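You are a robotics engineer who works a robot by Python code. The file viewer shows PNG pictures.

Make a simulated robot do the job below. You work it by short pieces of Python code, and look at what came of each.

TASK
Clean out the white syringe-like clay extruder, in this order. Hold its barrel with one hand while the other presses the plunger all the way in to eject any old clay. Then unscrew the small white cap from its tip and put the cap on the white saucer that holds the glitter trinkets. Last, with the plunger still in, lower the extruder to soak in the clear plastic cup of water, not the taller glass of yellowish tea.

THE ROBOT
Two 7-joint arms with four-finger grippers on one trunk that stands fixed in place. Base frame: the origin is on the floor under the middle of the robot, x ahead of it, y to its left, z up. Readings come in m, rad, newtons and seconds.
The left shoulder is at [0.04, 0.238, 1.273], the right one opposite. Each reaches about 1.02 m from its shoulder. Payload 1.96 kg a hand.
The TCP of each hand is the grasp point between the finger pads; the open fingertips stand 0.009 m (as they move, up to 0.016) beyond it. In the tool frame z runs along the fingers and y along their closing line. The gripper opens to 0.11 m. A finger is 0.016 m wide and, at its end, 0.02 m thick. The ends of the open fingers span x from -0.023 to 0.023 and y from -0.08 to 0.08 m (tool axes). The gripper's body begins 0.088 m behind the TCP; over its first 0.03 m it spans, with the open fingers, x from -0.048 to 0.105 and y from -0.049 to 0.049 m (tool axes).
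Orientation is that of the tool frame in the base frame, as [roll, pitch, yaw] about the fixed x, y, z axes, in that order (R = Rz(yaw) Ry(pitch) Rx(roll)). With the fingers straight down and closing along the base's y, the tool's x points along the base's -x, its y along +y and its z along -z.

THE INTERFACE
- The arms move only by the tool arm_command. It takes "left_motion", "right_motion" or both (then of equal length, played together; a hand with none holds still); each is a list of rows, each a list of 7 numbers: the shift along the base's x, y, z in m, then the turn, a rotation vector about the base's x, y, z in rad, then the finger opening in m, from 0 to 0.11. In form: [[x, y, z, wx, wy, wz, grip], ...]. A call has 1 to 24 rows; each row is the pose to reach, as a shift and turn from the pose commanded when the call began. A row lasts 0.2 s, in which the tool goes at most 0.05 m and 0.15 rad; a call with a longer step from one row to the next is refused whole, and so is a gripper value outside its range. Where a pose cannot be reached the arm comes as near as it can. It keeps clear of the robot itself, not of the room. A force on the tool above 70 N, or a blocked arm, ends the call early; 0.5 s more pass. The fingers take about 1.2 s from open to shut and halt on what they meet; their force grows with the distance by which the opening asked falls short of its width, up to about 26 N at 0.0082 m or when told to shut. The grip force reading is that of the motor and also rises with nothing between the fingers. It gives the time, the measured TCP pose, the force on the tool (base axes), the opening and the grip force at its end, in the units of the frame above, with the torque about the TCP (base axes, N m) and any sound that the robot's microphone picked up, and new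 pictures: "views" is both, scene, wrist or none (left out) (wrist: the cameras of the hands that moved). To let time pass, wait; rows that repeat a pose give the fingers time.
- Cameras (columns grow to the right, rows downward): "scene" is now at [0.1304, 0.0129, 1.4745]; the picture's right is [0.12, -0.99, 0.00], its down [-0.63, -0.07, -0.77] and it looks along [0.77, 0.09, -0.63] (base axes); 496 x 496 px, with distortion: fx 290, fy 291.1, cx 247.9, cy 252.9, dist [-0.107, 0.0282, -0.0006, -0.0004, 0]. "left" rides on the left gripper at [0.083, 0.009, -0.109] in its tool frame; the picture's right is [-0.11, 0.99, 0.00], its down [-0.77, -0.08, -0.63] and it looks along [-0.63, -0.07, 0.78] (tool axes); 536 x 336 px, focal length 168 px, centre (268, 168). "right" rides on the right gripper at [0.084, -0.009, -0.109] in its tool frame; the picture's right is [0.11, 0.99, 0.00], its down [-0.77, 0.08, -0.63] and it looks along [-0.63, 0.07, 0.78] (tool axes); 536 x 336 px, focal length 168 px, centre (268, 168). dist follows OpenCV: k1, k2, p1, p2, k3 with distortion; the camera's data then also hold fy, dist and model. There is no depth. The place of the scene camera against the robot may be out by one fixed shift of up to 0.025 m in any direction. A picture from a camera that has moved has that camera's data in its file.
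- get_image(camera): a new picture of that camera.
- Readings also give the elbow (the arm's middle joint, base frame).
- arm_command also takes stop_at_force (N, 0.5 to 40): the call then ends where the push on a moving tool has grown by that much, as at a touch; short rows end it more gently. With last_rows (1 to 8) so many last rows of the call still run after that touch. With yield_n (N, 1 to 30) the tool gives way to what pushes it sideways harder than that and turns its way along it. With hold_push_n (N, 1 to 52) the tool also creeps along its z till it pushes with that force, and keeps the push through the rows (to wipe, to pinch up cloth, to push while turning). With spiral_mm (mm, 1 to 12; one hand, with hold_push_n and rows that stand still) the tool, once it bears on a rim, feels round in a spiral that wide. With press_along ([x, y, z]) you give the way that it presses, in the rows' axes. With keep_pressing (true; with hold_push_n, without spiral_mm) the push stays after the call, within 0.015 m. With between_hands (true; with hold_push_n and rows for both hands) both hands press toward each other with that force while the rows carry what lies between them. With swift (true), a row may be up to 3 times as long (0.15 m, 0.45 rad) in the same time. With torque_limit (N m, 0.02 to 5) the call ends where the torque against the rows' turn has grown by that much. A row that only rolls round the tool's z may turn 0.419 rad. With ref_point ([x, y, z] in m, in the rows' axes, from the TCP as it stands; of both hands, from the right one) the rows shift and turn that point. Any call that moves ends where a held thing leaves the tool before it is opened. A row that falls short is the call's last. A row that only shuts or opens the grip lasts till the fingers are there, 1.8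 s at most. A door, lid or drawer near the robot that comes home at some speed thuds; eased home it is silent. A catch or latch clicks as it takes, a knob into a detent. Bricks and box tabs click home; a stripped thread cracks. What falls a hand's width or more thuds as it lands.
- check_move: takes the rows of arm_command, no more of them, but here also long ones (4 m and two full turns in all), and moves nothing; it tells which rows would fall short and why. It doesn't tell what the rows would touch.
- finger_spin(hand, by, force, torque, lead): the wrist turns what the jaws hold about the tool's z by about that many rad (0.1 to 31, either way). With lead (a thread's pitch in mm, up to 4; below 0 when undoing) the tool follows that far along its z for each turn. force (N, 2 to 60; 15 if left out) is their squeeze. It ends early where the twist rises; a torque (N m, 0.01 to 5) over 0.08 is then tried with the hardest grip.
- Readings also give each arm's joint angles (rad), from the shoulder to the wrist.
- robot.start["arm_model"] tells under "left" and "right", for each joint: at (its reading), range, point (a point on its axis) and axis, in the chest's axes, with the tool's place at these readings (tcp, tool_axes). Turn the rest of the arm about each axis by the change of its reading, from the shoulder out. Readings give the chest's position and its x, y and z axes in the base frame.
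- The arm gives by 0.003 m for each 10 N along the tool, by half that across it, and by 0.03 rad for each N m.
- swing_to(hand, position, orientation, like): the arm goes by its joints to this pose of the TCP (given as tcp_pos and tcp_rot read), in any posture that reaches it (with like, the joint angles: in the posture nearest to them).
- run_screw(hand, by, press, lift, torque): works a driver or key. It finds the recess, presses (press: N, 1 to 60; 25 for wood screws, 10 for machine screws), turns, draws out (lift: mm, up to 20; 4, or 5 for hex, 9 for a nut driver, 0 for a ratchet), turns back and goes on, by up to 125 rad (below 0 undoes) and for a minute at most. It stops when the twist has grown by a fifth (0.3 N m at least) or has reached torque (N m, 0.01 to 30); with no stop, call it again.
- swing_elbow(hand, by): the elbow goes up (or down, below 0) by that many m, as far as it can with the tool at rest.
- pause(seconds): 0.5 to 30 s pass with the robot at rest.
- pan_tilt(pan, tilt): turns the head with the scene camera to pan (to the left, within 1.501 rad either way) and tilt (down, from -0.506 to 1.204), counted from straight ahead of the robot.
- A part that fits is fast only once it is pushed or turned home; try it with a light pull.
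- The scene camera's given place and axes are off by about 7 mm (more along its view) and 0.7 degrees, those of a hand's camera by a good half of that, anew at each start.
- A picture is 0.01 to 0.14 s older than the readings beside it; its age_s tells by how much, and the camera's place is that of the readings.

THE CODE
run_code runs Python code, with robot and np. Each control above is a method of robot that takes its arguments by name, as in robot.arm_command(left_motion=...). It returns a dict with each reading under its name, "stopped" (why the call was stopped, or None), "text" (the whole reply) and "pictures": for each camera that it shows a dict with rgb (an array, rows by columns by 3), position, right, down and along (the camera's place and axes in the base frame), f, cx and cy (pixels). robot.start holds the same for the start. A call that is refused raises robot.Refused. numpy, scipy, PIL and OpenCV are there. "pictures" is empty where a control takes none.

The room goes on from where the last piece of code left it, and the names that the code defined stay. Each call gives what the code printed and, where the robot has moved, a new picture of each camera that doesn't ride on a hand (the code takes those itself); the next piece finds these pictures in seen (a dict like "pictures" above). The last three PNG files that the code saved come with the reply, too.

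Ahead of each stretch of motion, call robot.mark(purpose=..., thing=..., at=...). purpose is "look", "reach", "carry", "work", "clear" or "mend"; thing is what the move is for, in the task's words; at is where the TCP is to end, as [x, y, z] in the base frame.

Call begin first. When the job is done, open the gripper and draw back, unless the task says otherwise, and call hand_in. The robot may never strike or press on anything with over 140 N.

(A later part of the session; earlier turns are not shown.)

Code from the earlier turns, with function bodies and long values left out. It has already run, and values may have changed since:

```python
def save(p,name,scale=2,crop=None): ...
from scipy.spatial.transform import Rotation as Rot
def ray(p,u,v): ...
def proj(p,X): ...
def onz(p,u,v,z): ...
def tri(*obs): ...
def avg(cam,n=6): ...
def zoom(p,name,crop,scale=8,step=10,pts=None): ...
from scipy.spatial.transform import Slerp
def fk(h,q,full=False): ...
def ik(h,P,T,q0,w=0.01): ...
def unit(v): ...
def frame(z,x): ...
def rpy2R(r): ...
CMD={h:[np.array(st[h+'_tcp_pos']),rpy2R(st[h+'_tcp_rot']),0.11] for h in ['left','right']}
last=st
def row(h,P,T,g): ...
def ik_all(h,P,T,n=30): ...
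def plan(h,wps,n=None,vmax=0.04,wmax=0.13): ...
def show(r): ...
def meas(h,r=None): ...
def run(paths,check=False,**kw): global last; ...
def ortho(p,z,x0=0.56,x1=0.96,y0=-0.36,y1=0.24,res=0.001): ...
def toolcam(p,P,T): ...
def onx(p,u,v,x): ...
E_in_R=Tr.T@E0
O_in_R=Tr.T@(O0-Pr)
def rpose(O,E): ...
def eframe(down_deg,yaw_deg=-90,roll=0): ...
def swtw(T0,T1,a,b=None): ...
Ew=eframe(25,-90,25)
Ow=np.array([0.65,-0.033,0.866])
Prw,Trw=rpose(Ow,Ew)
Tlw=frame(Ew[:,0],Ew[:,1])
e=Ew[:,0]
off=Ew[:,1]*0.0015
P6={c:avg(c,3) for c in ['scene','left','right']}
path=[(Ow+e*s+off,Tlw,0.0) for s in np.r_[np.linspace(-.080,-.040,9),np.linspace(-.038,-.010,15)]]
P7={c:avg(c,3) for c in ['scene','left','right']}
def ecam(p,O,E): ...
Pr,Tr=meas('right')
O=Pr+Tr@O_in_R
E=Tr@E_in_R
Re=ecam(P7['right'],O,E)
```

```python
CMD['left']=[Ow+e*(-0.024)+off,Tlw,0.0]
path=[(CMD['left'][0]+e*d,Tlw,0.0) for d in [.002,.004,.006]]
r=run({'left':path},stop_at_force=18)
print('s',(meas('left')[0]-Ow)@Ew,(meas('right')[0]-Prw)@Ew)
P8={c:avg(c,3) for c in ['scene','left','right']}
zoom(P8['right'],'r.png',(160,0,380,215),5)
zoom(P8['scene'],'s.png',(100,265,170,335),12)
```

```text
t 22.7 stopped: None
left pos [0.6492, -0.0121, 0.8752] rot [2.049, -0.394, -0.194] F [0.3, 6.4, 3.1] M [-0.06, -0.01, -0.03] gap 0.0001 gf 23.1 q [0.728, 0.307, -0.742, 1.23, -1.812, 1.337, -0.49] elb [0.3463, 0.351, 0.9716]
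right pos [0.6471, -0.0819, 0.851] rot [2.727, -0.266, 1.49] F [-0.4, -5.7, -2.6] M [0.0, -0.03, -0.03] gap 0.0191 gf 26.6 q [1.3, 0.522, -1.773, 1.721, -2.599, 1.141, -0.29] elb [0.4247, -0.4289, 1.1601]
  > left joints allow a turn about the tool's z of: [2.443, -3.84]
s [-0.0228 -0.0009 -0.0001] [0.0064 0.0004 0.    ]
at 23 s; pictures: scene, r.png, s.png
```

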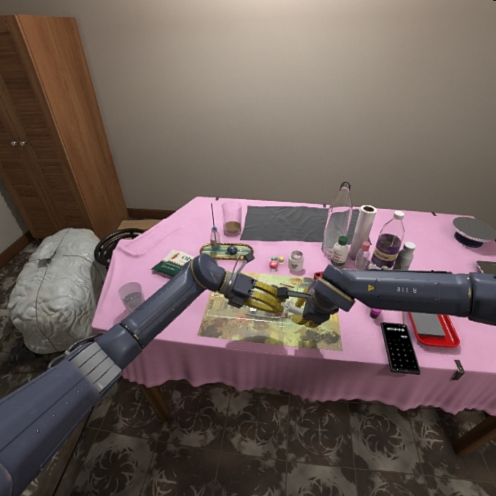

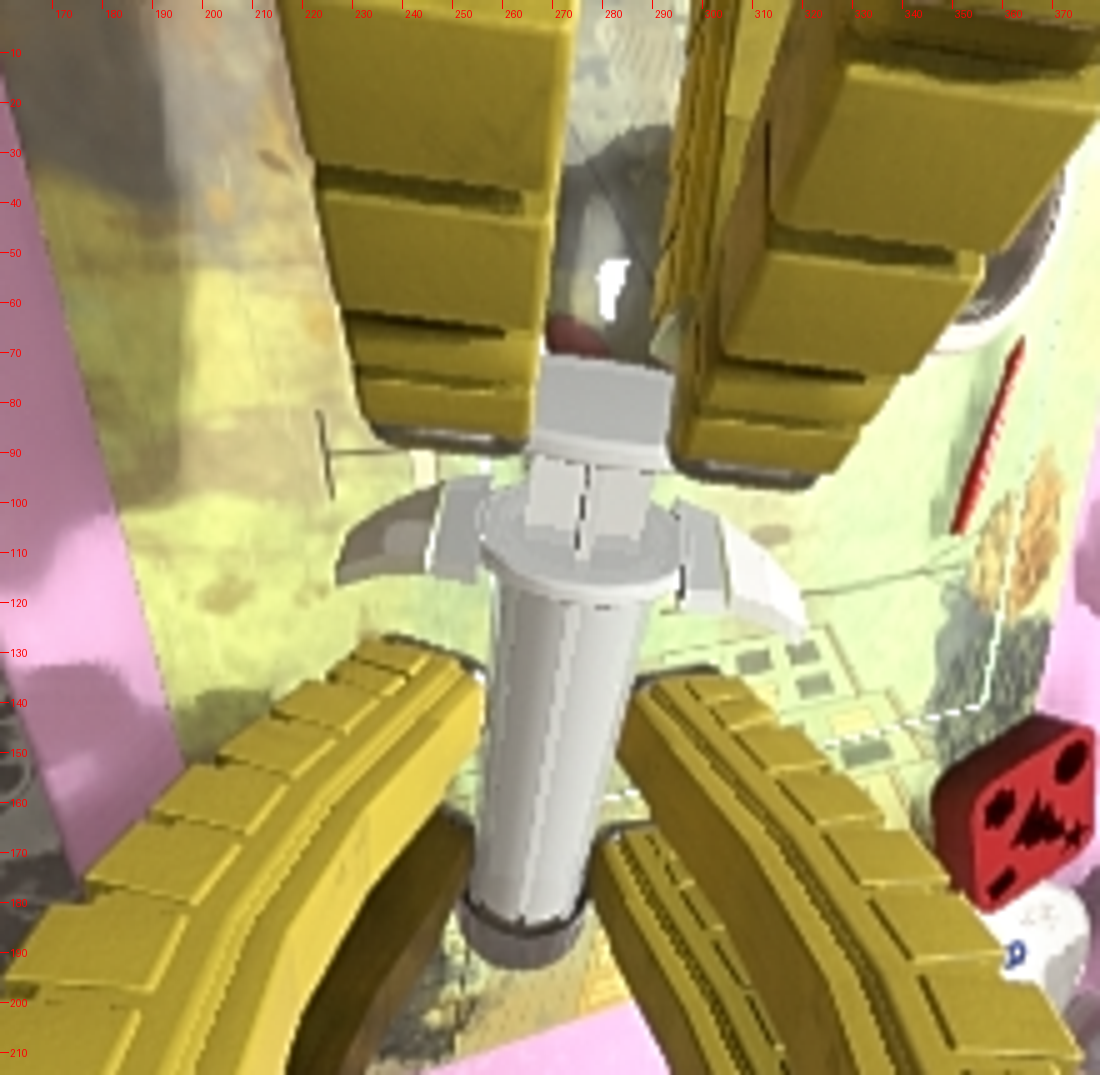

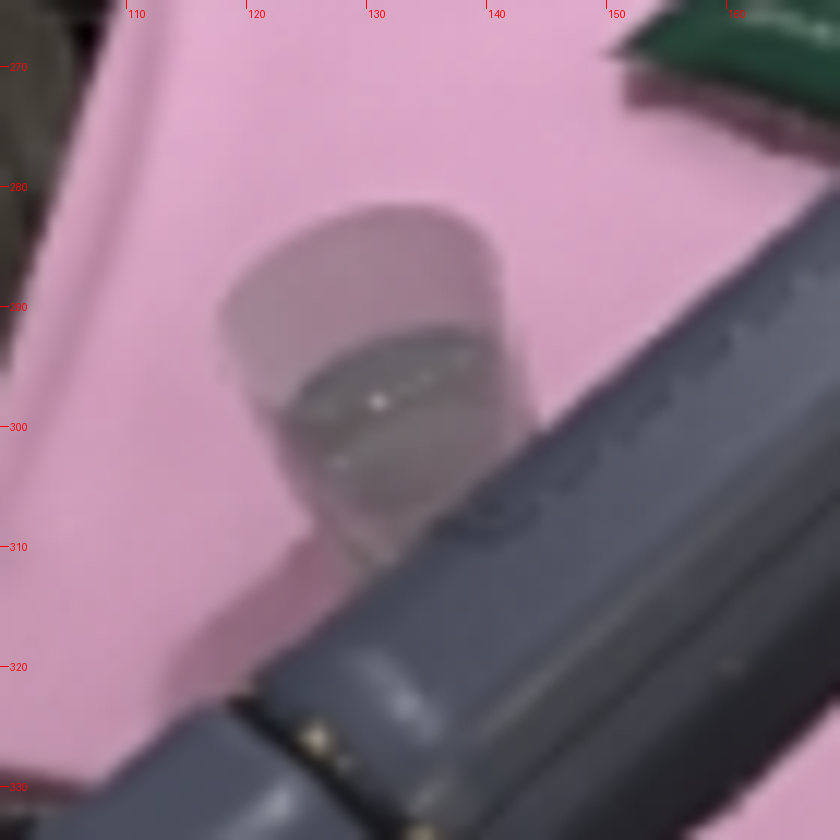

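```python
robot.mark(purpose='reach',thing='collar of the extruder barrel',at=list(map(float,Ow-e*0.002+off)))
path=[(Ow+e*(-.026)+off,Tlw,0.0),(Ow+e*(-.034)+off,Tlw,0.0),(Ow+e*(-.034)+off,Tlw,0.042)]
r=run({'left':path})
print('s',(meas('left')[0]-Ow)@Ew,(meas('right')[0]-Prw)@Ew)
P9={c:avg(c,3) for c in ['left','right']}
Pl,Tl=meas('left');Pr,Tr=meas('right');O=Pr+Tr@O_in_R;E=Tr@E_in_R
zoom(P9['right'],'r.png',(160,0,380,215),5)
zoom(P9['left'],'l.png',(215,85,315,195),9,pts=[Pl+Tl@np.array([x,0,z]) for x in [-.02,0,.02] for z in [.008,.017,.032]])
```

```text
t 23.9 stopped: None
left pos [0.6488, 0.0003, 0.8817] rot [2.047, -0.394, -0.197] F [-0.1, -0.5, -0.4] M [0.0, 0.0, 0.02] gap 0.0429 gf 3.4 q [0.73, 0.332, -0.74, 1.25, -1.801, 1.349, -0.489] elb [0.3421, 0.36, 0.9722]
right pos [0.6459, -0.078, 0.8531] rot [2.726, -0.269, 1.49] F [0.2, 0.6, -0.3] M [0.01, -0.02, 0.0] gap 0.0191 gf 26.6 q [1.302, 0.52, -1.773, 1.723, -2.599, 1.141, -0.288] elb [0.4218, -0.429, 1.1581]
  > left joints allow a turn about the tool's z of: [2.443, -3.84]
s [-0.0368 -0.001   0.0006] [ 0.0019 -0.0006  0.0008]
at 24 s; pictures: scene, r.png, l.png
```

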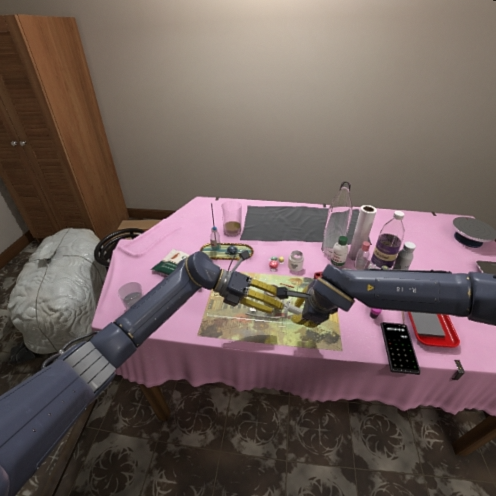

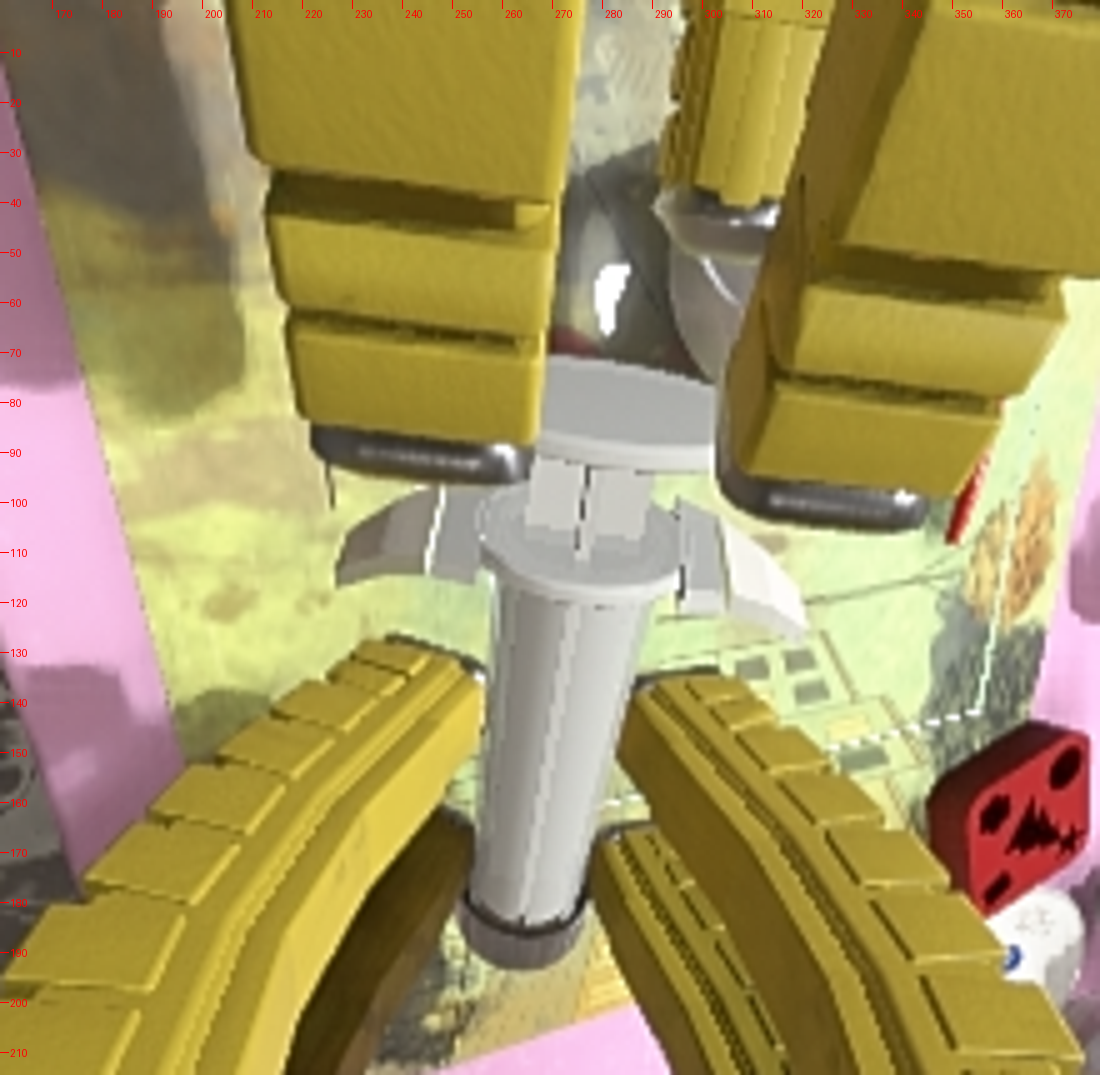

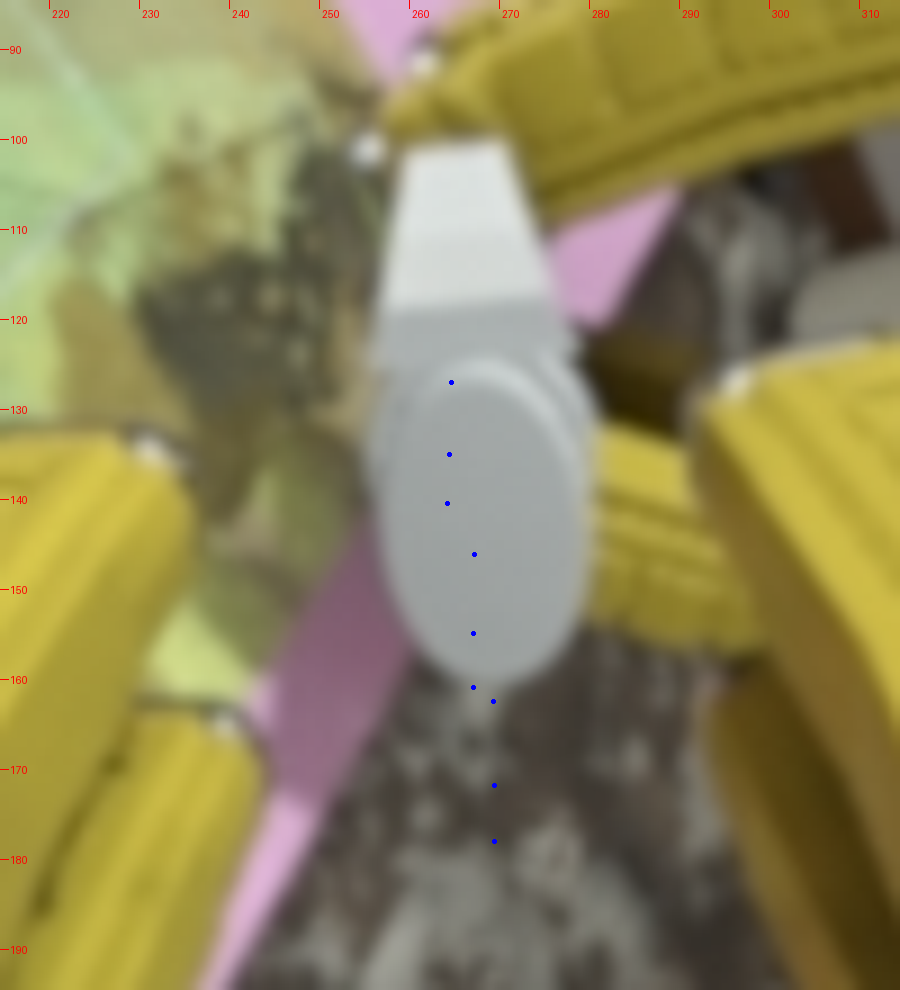

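```python
d=Ew@np.array([0.036,0.0013,0.002])
P0_=CMD['left'][0]
path=[(P0_+d*f,Tlw,0.042) for f in [.12,.27,.42,.57,.72,.85,.94,1]]
r=run({'left':path},stop_at_force=3)
print('s',(meas('left')[0]-Ow)@Ew,(meas('right')[0]-Prw)@Ew)
P10={c:avg(c,3) for c in ['left','right','scene']}
Pl,Tl=meas('left');Pr,Tr=meas('right');O=Pr+Tr@O_in_R;E=Tr@E_in_R
zoom(P10['right'],'r.png',(160,0,380,215),5,pts=[O+E@np.array([s,w,.038]) for s in [-.01,0,.01] for w in [-.007,0,.007]])
zoom(P10['left'],'l.png',(215,85,315,195),9,pts=[Pl+Tl@np.array([x,0,z]) for x in [-.02,0,.02] for z in [0]])
zoom(P10['scene'],'s.png',(245,270,345,350),12)
```

```text
t 26.1 stopped: None
left pos [0.6503, -0.0342, 0.8679] rot [2.047, -0.394, -0.197] F [-0.8, 0.2, 0.4] M [-0.02, 0.01, 0.0] gap 0.0429 gf 3.2 q [0.731, 0.272, -0.761, 1.204, -1.817, 1.307, -0.483] elb [0.3465, 0.3375, 0.9682]
right pos [0.6459, -0.0781, 0.8532] rot [2.726, -0.269, 1.49] F [0.5, 0.5, -0.8] M [-0.04, -0.01, -0.02] gap 0.0191 gf 25.9 q [1.302, 0.52, -1.773, 1.723, -2.599, 1.141, -0.288] elb [0.4218, -0.429, 1.1581]
  > left joints allow a turn about the tool's z of: [2.443, -3.84]
s [0.0003 0.0012 0.0019] [ 0.002  -0.0006  0.0009]
at 26 s; pictures: scene, r.png, l.png, s.png
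```

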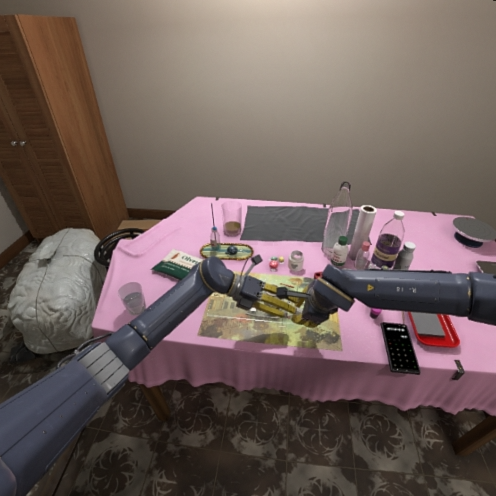

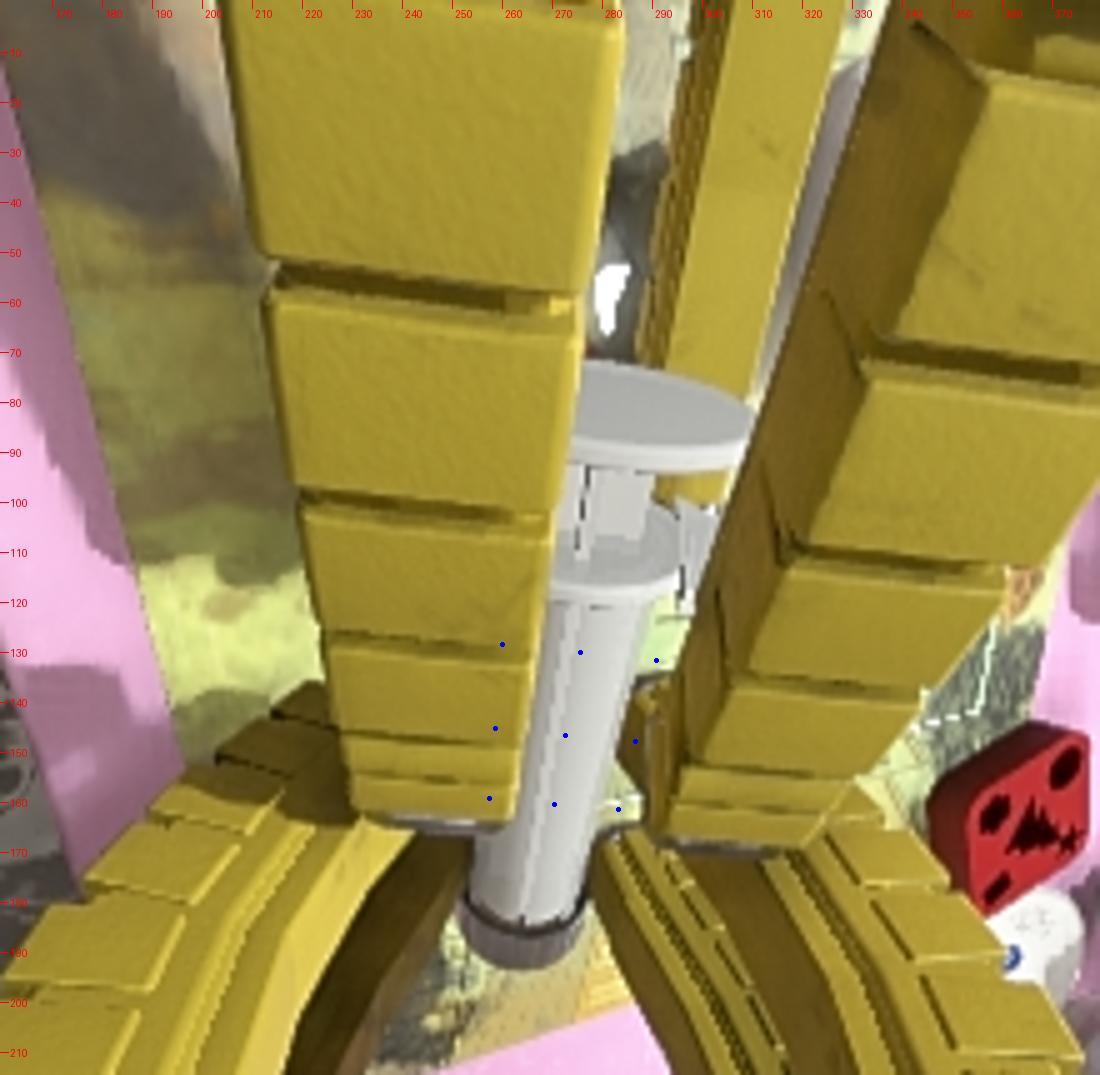

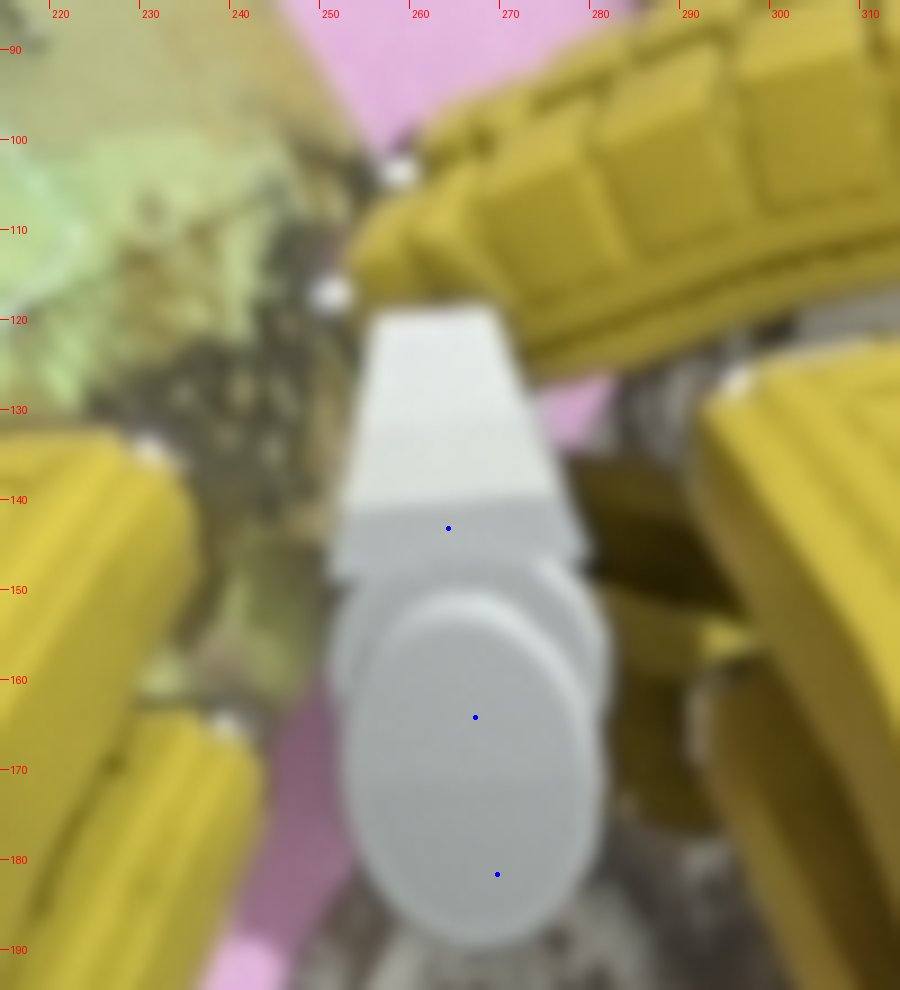

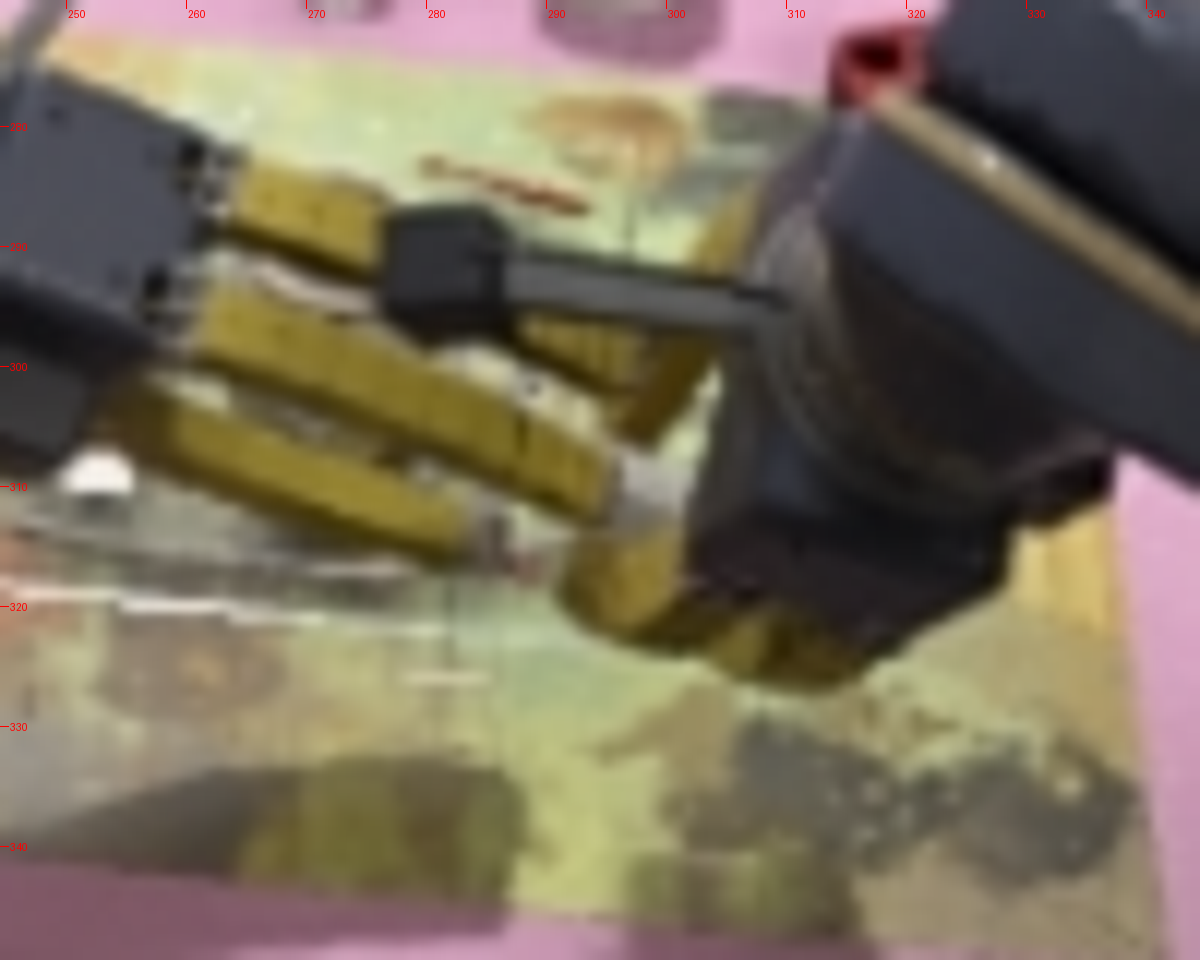

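```python
Pn=CMD['left'][0]+Ew@np.array([0,-0.0022,-0.0005])
r=run({'left':[(Pn,Tlw,0.034),(Pn,Tlw,0.0)]})
print('s',(meas('left')[0]-Ow)@Ew,(meas('right')[0]-Prw)@Ew)
P11={c:avg(c,3) for c in ['left','right']}
Pl,Tl=meas('left');Pr,Tr=meas('right');O=Pr+Tr@O_in_R;E=Tr@E_in_R
zoom(P11['right'],'r.png',(160,0,380,215),5,pts=[O+E@np.array([s,w,.028]) for s in [-.01,0,.01] for w in [-.007,0,.007]])
zoom(P11['left'],'l.png',(215,85,315,195),9,pts=[Pl+Tl@np.array([x,0,z]) for x in [-.02,0,.02] for z in [0]])
```

```text
t 27.1 stopped: None
left pos [0.6481, -0.0368, 0.8663] rot [2.047, -0.395, -0.199] F [0.1, -4.9, 0.3] M [-0.01, -0.06, -0.06] gap 0.0171 gf 24.1 q [0.73, 0.272, -0.763, 1.21, -1.817, 1.306, -0.483] elb [0.3462, 0.3363, 0.9643]
right pos [0.6456, -0.079, 0.8522] rot [2.729, -0.269, 1.493] F [-0.6, 3.7, 1.0] M [-0.01, 0.02, 0.11] gap 0.0191 gf 26.3 q [1.302, 0.518, -1.773, 1.723, -2.597, 1.141, -0.291] elb [0.4249, -0.4319, 1.1606]
  > left joints allow a turn about the tool's z of: [2.443, -3.84]
s [ 0.0033 -0.0009  0.0025] [ 0.0032 -0.0011  0.0005]
at 27 s; pictures: scene, r.png, l.png
```

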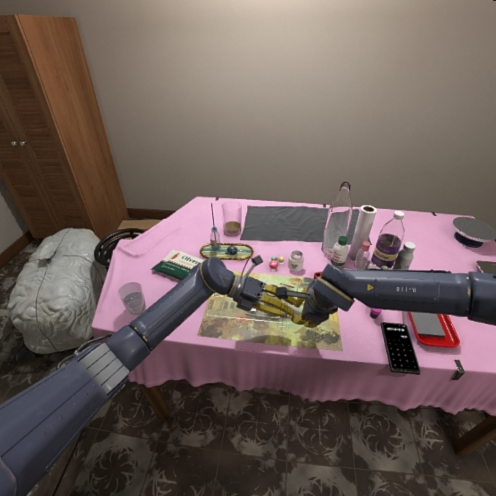

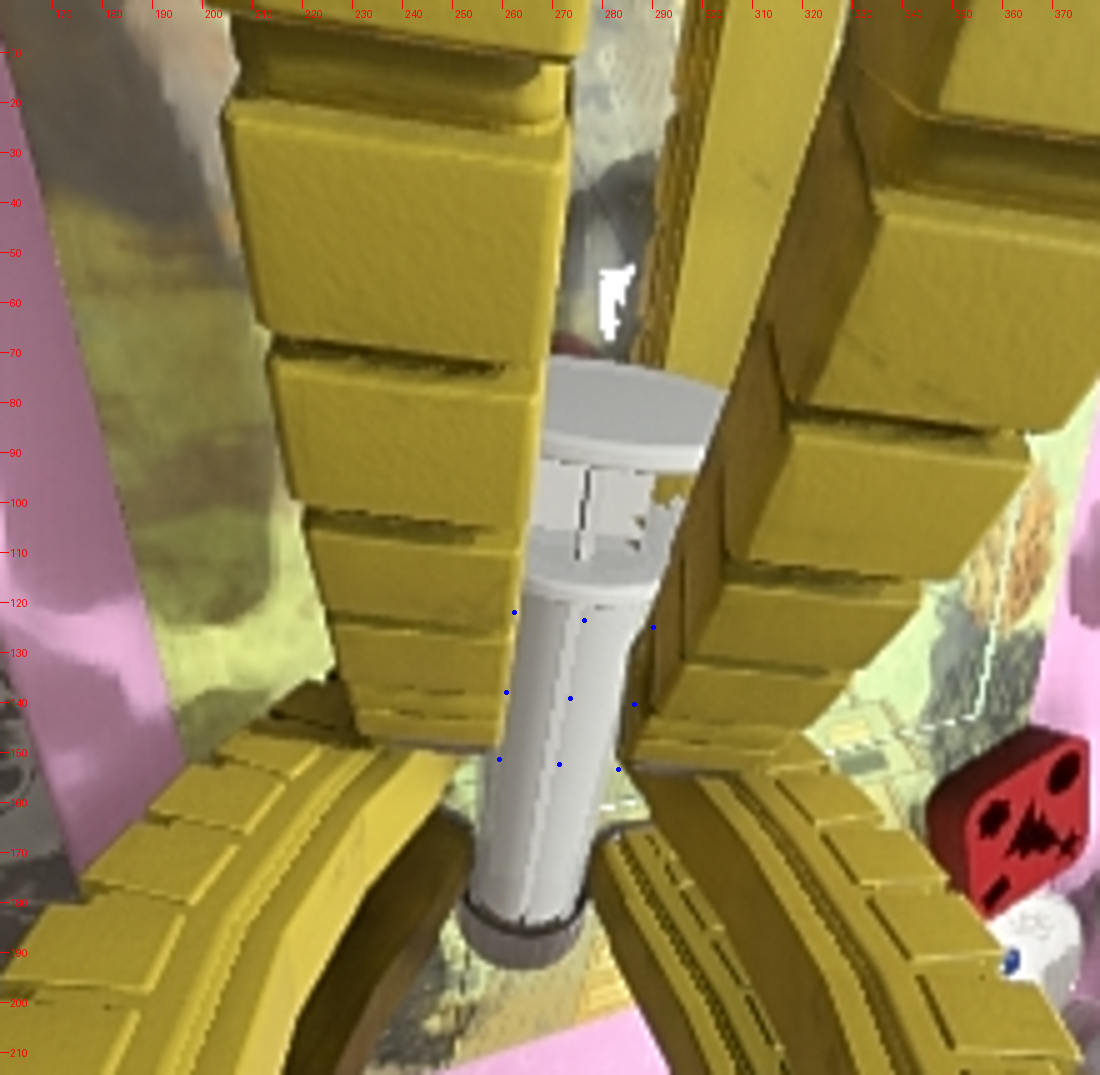

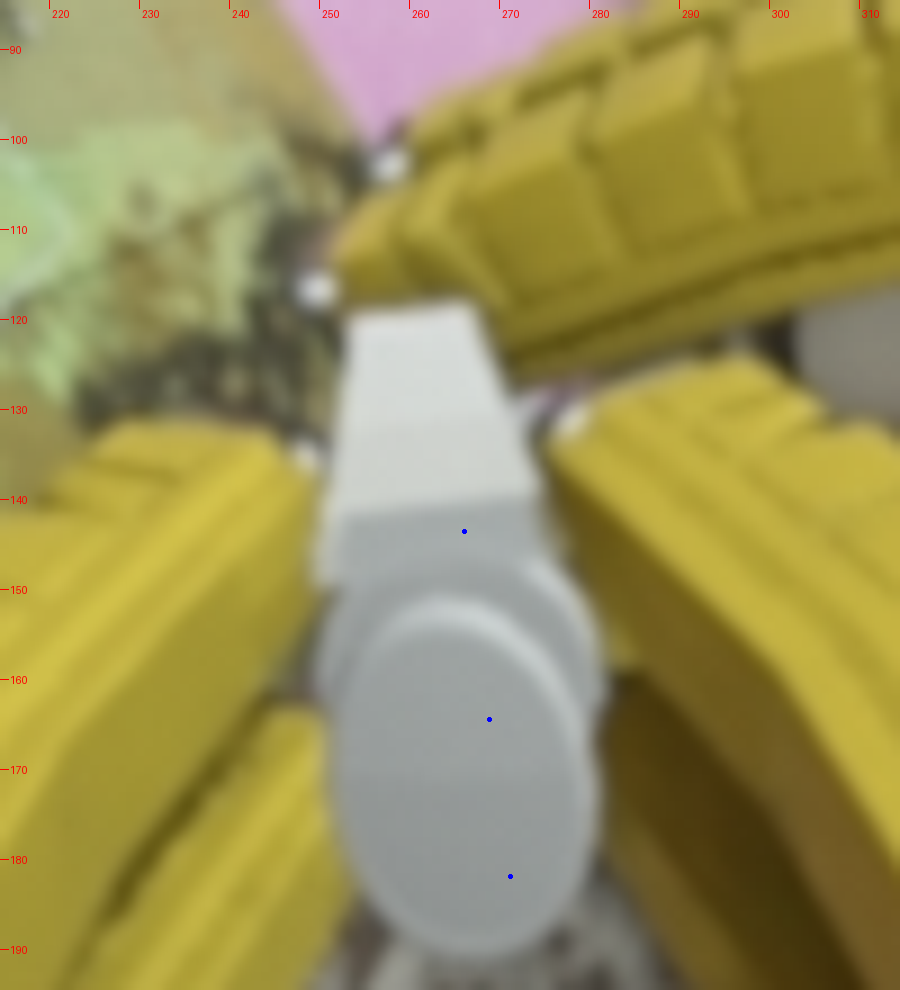

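```python
Pl,Tl=meas('left');Pr,Tr=meas('right')
O_in_L=np.array([0,0,0.0]);E_in_L=Tlw.T@Ew
O2=np.array([0.635,0.02,0.945]);E2=eframe(-10,-90,5)
robot.mark(purpose='reach',thing='small white cap',at=list(map(float,O2+E2[:,0]*0.085)))
r=run({'right':[(CMD['right'][0],CMD['right'][1],0.05)]})
P12={c:avg(c,3) for c in ['left','right']}
zoom(P12['right'],'r.png',(160,0,380,215),5)
O1=CMD['left'][0].copy()
n=13;v=np.ones(n);v[0]=v[-1]=.35;v[1]=v[-2]=.75;u=np.cumsum(v)/v.sum()
rel0P=Ew.T@(CMD['right'][0]-O1);rel0T=Ew.T@CMD['right'][1]
rel1P=np.array([0.125,0,0]);rel1T=frame([-1,0,0],[0,0,1])
sl=Slerp([0,1],Rot.from_matrix([rel0T,rel1T]))
pl=[];pr=[]
for x in np.clip(u,0,1):
    Ex=eframe(25-35*x,-90,25-20*x);Ox=O1+(O2-O1)*x
    pl.append((Ox,Ex@E_in_L.T,0.0))
    y=1-(1-x)**2
    pr.append((Ox+Ex@(rel0P+(rel1P-rel0P)*y+np.array([0,0,.015*np.sin(np.pi*x)])),Ex@sl(x).as_matrix(),0.05 if x<.7 else 0.042))
run({'right':pr,'left':pl},check=True)
ql=np.array(last['left_joint angles']);qr=np.array(last['right_joint angles'])
for (P,T,g),(P2,T2,g2) in zip(pr,pl):
    qr,e1,_=ik('right',P,T,qr);ql,e2,_=ik('left',P2,T2,ql)
    print('R',P,qr.round(2),fk('right',qr,True)[2][3].round(2),ql.round(2),fk('left',ql,True)[2][3].round(2),fk('left',ql,True)[2][5].round(2))
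```

```text
t 28.1 stopped: None
left pos [0.6492, -0.0342, 0.8671] rot [2.047, -0.394, -0.197] F [0.1, 0.6, 0.5] M [-0.01, 0.0, -0.01] gap 0.0067 gf 24.0 q [0.73, 0.276, -0.761, 1.211, -1.817, 1.306, -0.48] elb [0.3455, 0.3347, 0.9656]
right pos [0.6466, -0.08, 0.8518] rot [2.727, -0.27, 1.492] F [0.5, -0.2, -0.2] M [0.01, 0.02, -0.01] gap 0.0512 gf 3.6 q [1.3, 0.52, -1.773, 1.723, -2.599, 1.141, -0.288] elb [0.4255, -0.4273, 1.1613]
  > right joints allow a turn about the tool's z of: [3.665, -3.491]
13 rows: every row is in reach
R [ 0.646  -0.0797  0.8556] [ 1.29  0.54 -1.76  1.73 -2.56  1.09 -0.32] [ 0.42 -0.44  1.16] [ 0.72  0.27 -0.75  1.2  -1.8   1.31 -0.48] [0.34 0.34 0.97] [0.65 0.17 0.96]
R [ 0.6443 -0.0869  0.8611] [ 1.28  0.59 -1.73  1.74 -2.48  0.99 -0.38] [ 0.41 -0.46  1.16] [ 0.71  0.27 -0.73  1.2  -1.77  1.31 -0.49] [0.34 0.34 0.96] [0.65 0.18 0.96]
R [ 0.6423 -0.0955  0.8698] [ 1.26  0.65 -1.7   1.73 -2.32  0.86 -0.51] [ 0.39 -0.48  1.16] [ 0.69  0.28 -0.69  1.2  -1.73  1.33 -0.5 ] [0.34 0.34 0.96] [0.65 0.19 0.95]
R [ 0.6406 -0.1026  0.8799] [ 1.25  0.7  -1.66  1.72 -2.11  0.76 -0.68] [ 0.38 -0.5   1.16] [ 0.68  0.28 -0.66  1.2  -1.69  1.34 -0.51] [0.33 0.34 0.95] [0.65 0.2  0.95]
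R [ 0.6393 -0.1081  0.8909] [ 1.21  0.73 -1.6   1.68 -1.87  0.71 -0.92] [ 0.37 -0.51  1.15] [ 0.66  0.28 -0.64  1.2  -1.65  1.36 -0.52] [0.33 0.34 0.95] [0.64 0.21 0.94]
R [ 0.6384 -0.112   0.9023] [ 1.16  0.75 -1.51  1.64 -1.64  0.73 -1.17] [ 0.36 -0.52  1.14] [ 0.65  0.27 -0.61  1.19 -1.61  1.38 -0.53] [0.32 0.34 0.95] [0.64 0.21 0.94]
R [ 0.6377 -0.1142  0.9137] [ 1.1   0.76 -1.41  1.59 -1.46  0.79 -1.4 ] [ 0.35 -0.52  1.12] [ 0.63  0.27 -0.58  1.18 -1.57  1.39 -0.54] [0.32 0.34 0.94] [0.64 0.22 0.93]
R [ 0.6373 -0.1148  0.9249] [ 1.04  0.75 -1.33  1.54 -1.32  0.87 -1.57] [ 0.34 -0.52  1.11] [ 0.62  0.27 -0.56  1.18 -1.53  1.42 -0.55] [0.31 0.34 0.94] [0.64 0.23 0.93]
R [ 0.6369 -0.114   0.9357] [ 1.    0.74 -1.25  1.49 -1.22  0.95 -1.71] [ 0.34 -0.51  1.09] [ 0.61  0.26 -0.53  1.17 -1.5   1.44 -0.55] [0.31 0.34 0.94] [0.64 0.23 0.92]
R [ 0.6365 -0.1118  0.9461] [ 0.96  0.72 -1.19  1.44 -1.13  1.03 -1.82] [ 0.34 -0.51  1.08] [ 0.6   0.26 -0.51  1.16 -1.46  1.46 -0.55] [0.31 0.34 0.93] [0.64 0.24 0.92]
R [ 0.6359 -0.1083  0.956 ] [ 0.93  0.7  -1.14  1.39 -1.05  1.1  -1.91] [ 0.34 -0.5   1.07] [ 0.59  0.25 -0.49  1.15 -1.43  1.48 -0.56] [0.31 0.33 0.93] [0.64 0.24 0.91]
R [ 0.6353 -0.1049  0.9633] [ 0.9   0.68 -1.1   1.36 -1.    1.14 -1.95] [ 0.33 -0.49  1.06] [ 0.58  0.25 -0.47  1.14 -1.4   1.5  -0.56] [0.3  0.33 0.93] [0.64 0.24 0.91]
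R [ 0.635  -0.1031  0.9667] [ 0.89  0.67 -1.09  1.35 -0.97  1.16 -1.97] [ 0.33 -0.49  1.05] [ 0.58  0.25 -0.47  1.14 -1.39  1.51 -0.56] [0.3  0.33 0.93] [0.63 0.24 0.91]
at 28 s; pictures: scene, r.png
```

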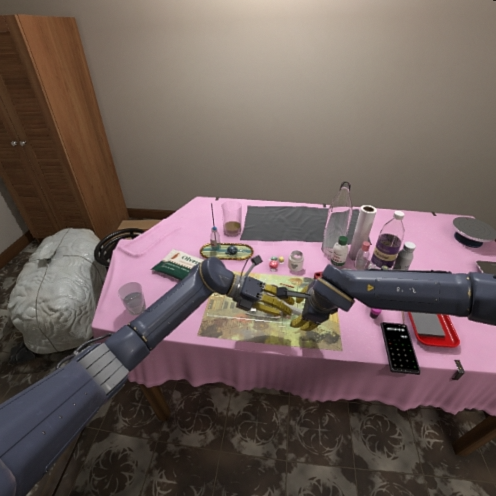

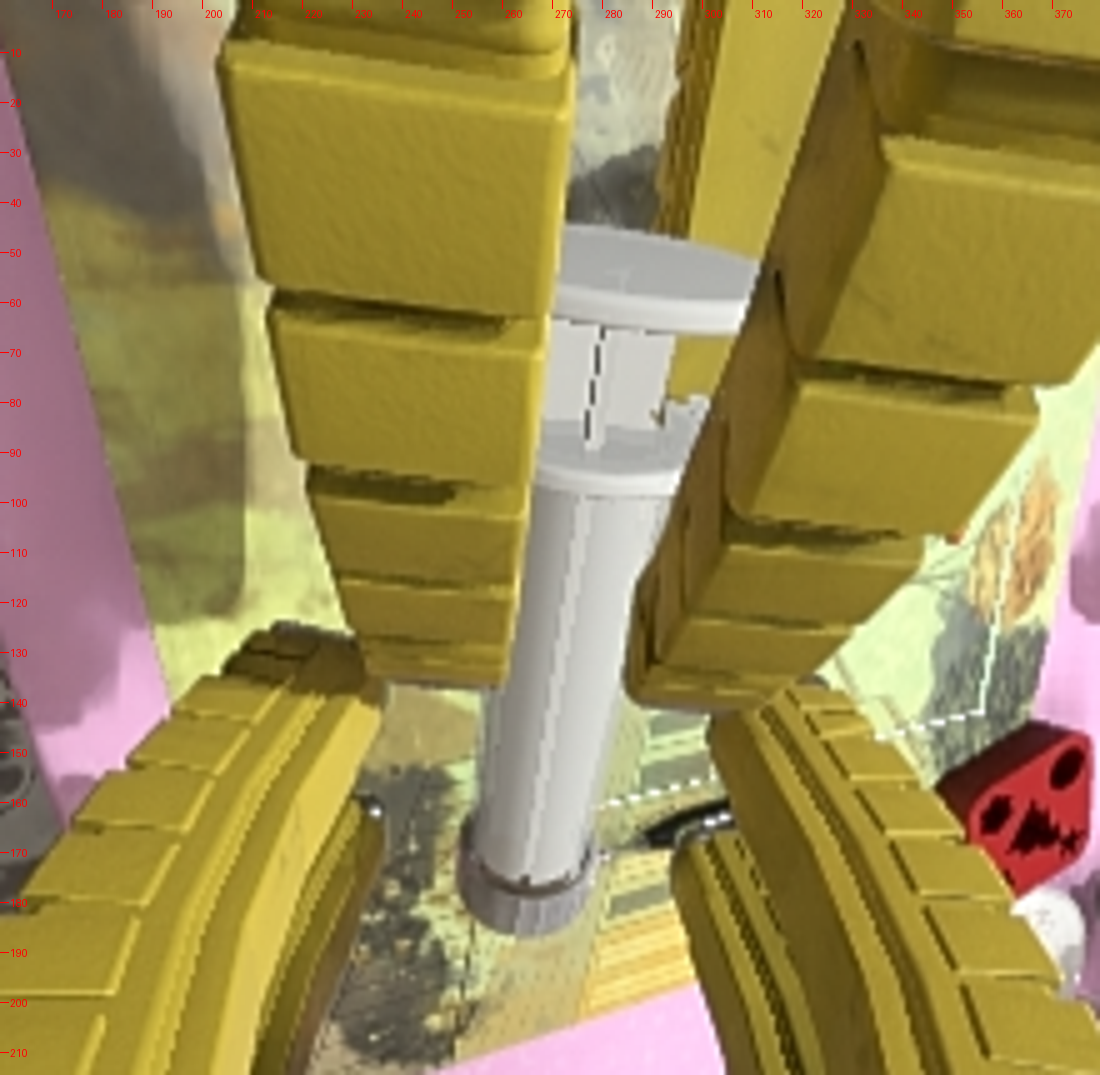

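```python
P12={c:avg(c,3) for c in ['left','right','scene']}
zoom(P12['left'],'l.png',(205,95,325,225),8)
zoom(P12['scene'],'s.png',(245,270,345,350),12)
Pl,Tl=meas('left')
Re=toolcam(P12['right'],Pl,Tl@E_in_L)
for n,u,v,z in [('collar rear top',279,94.5,.0115),('cap rear top',265.5,179,.011),('cap front top',264.5,186.5,.011),('pad rear top',283,59,.0085),('pad front top',283,64,.0085),('in l',260.5,135,.022),('in r',288,138,.022)]:
    print(n,onz(Re,u,v,z))
print(robot.get_image(camera='left')['text'])
```

```text
collar rear top [-0.0134 -0.0007  0.0115]
cap rear top [ 0.0624 -0.0006  0.011 ]
cap front top [ 0.0741 -0.0004  0.011 ]
pad rear top [-0.029  -0.0012  0.0085]
pad front top [-0.027  -0.0008  0.0085]
in l [ 0.0062 -0.0086  0.022 ]
in r [0.0064 0.0075 0.022 ]
taken
at 28 s; pictures: l.png, s.png
```

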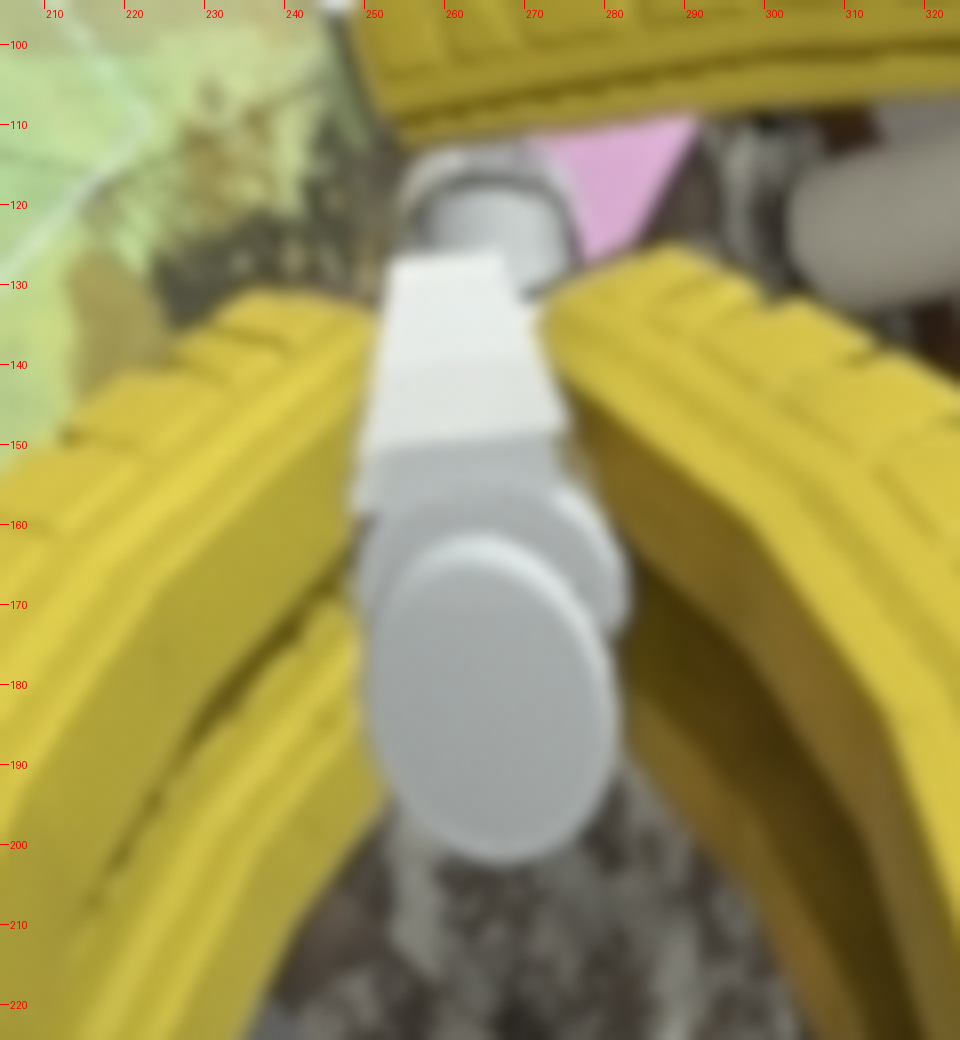

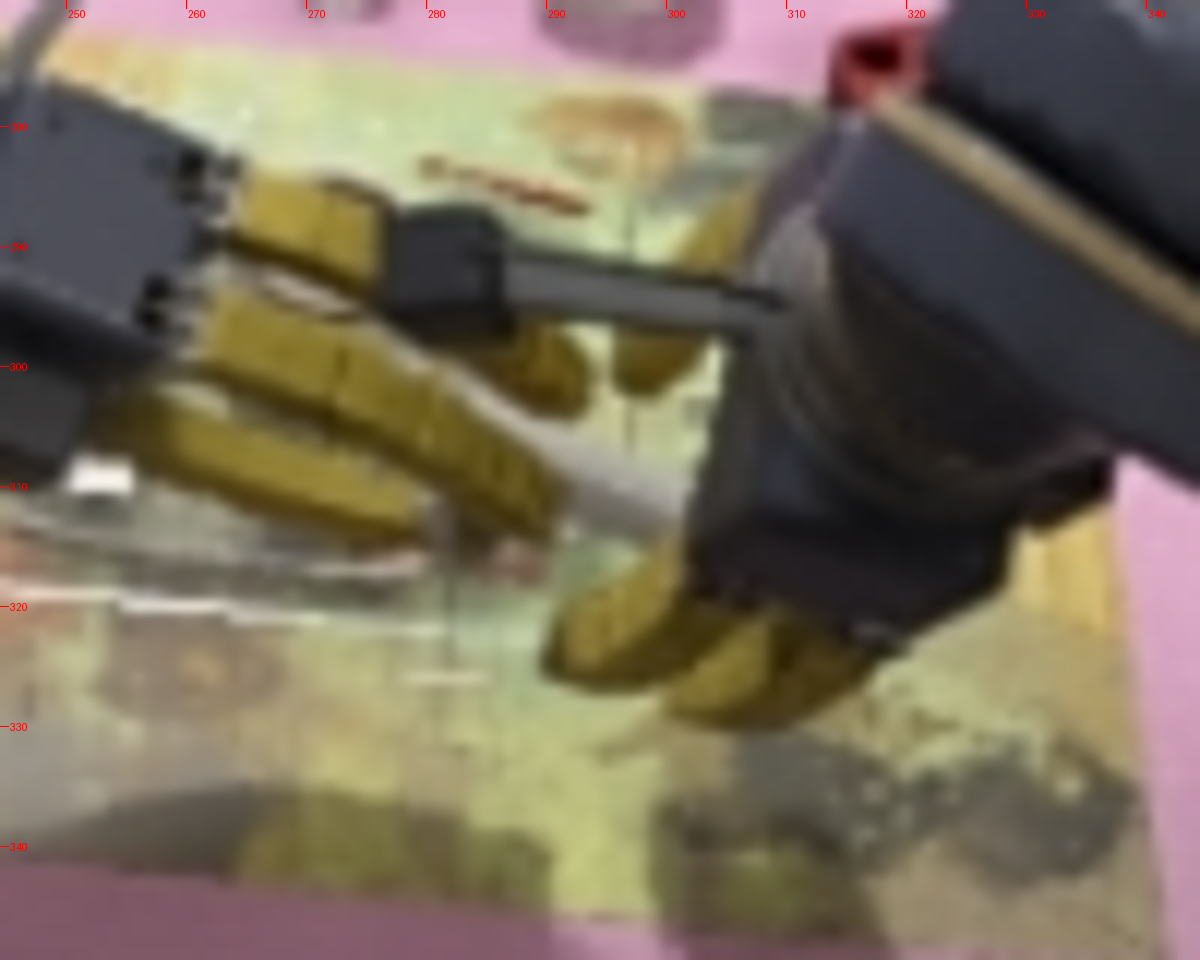

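```python
O2=np.array([0.635,0.015,0.96]);E2=eframe(-7,-90,0)
rel1P=np.array([0.112,0,0])
pl=[];pr=[]
for x in np.clip(u if np.ndim(u) else np.cumsum(np.r_[.35,.75,np.ones(9),.75,.35])/11.2,0,1):
    Ex=eframe(25-32*x,-90,25-25*x);Ox=O1+(O2-O1)*x
    pl.append((Ox,Ex@E_in_L.T,0.0))
    y=1-(1-x)**2.5
    pr.append((Ox+Ex@(rel0P+(rel1P-rel0P)*y+np.array([0,0,.015*np.sin(np.pi*x)])),Ex@sl(x).as_matrix(),0.05 if x<.7 else 0.04))
print(len(pr),x)
robot.mark(purpose='reach',thing='small white cap',at=list(map(float,O2+E2[:,0]*0.074)))
r=run({'right':pr,'left':pl})
P13={c:avg(c,3) for c in ['left','right','scene']}
Pl,Tl=meas('left');Pr,Tr=meas('right')
ring=[Pl+Tl@np.array([.0125*np.cos(t),.0125*np.sin(t),.074]) for t in np.linspace(0,2*np.pi,12,endpoint=False)]
zoom(P13['right'],'r.png',(205,70,335,200),8,pts=ring)
zoom(P13['left'],'l.png',(195,50,335,210),7,pts=ring)
zoom(P13['scene'],'s.png',(235,235,345,305),11,pts=ring)
```

```text
13 1.0
t 31.3 stopped: None
left pos [0.6334, 0.0144, 0.9596] rot [1.446, -0.005, -0.001] F [0.8, -0.2, 0.3] M [-0.01, 0.04, 0.03] gap 0.0067 gf 24.2 q [0.585, 0.264, -0.469, 1.222, -1.435, 1.464, -0.37] elb [0.2998, 0.3386, 0.9291]
right pos [0.6352, -0.0993, 0.9724] rot [-3.141, -1.446, 1.569] F [-0.2, 0.2, -0.3] M [0.02, -0.01, -0.03] gap 0.0409 gf 3.2 q [0.904, 0.667, -1.127, 1.34, -0.876, 1.143, -1.943] elb [0.3339, -0.4916, 1.06]
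  > left joints allow a turn about the tool's z of: [2.618, -4.538]
  > right joints allow a turn about the tool's z of: [5.934, -1.222]
at 31 s; pictures: scene, r.png, l.png, s.png
```

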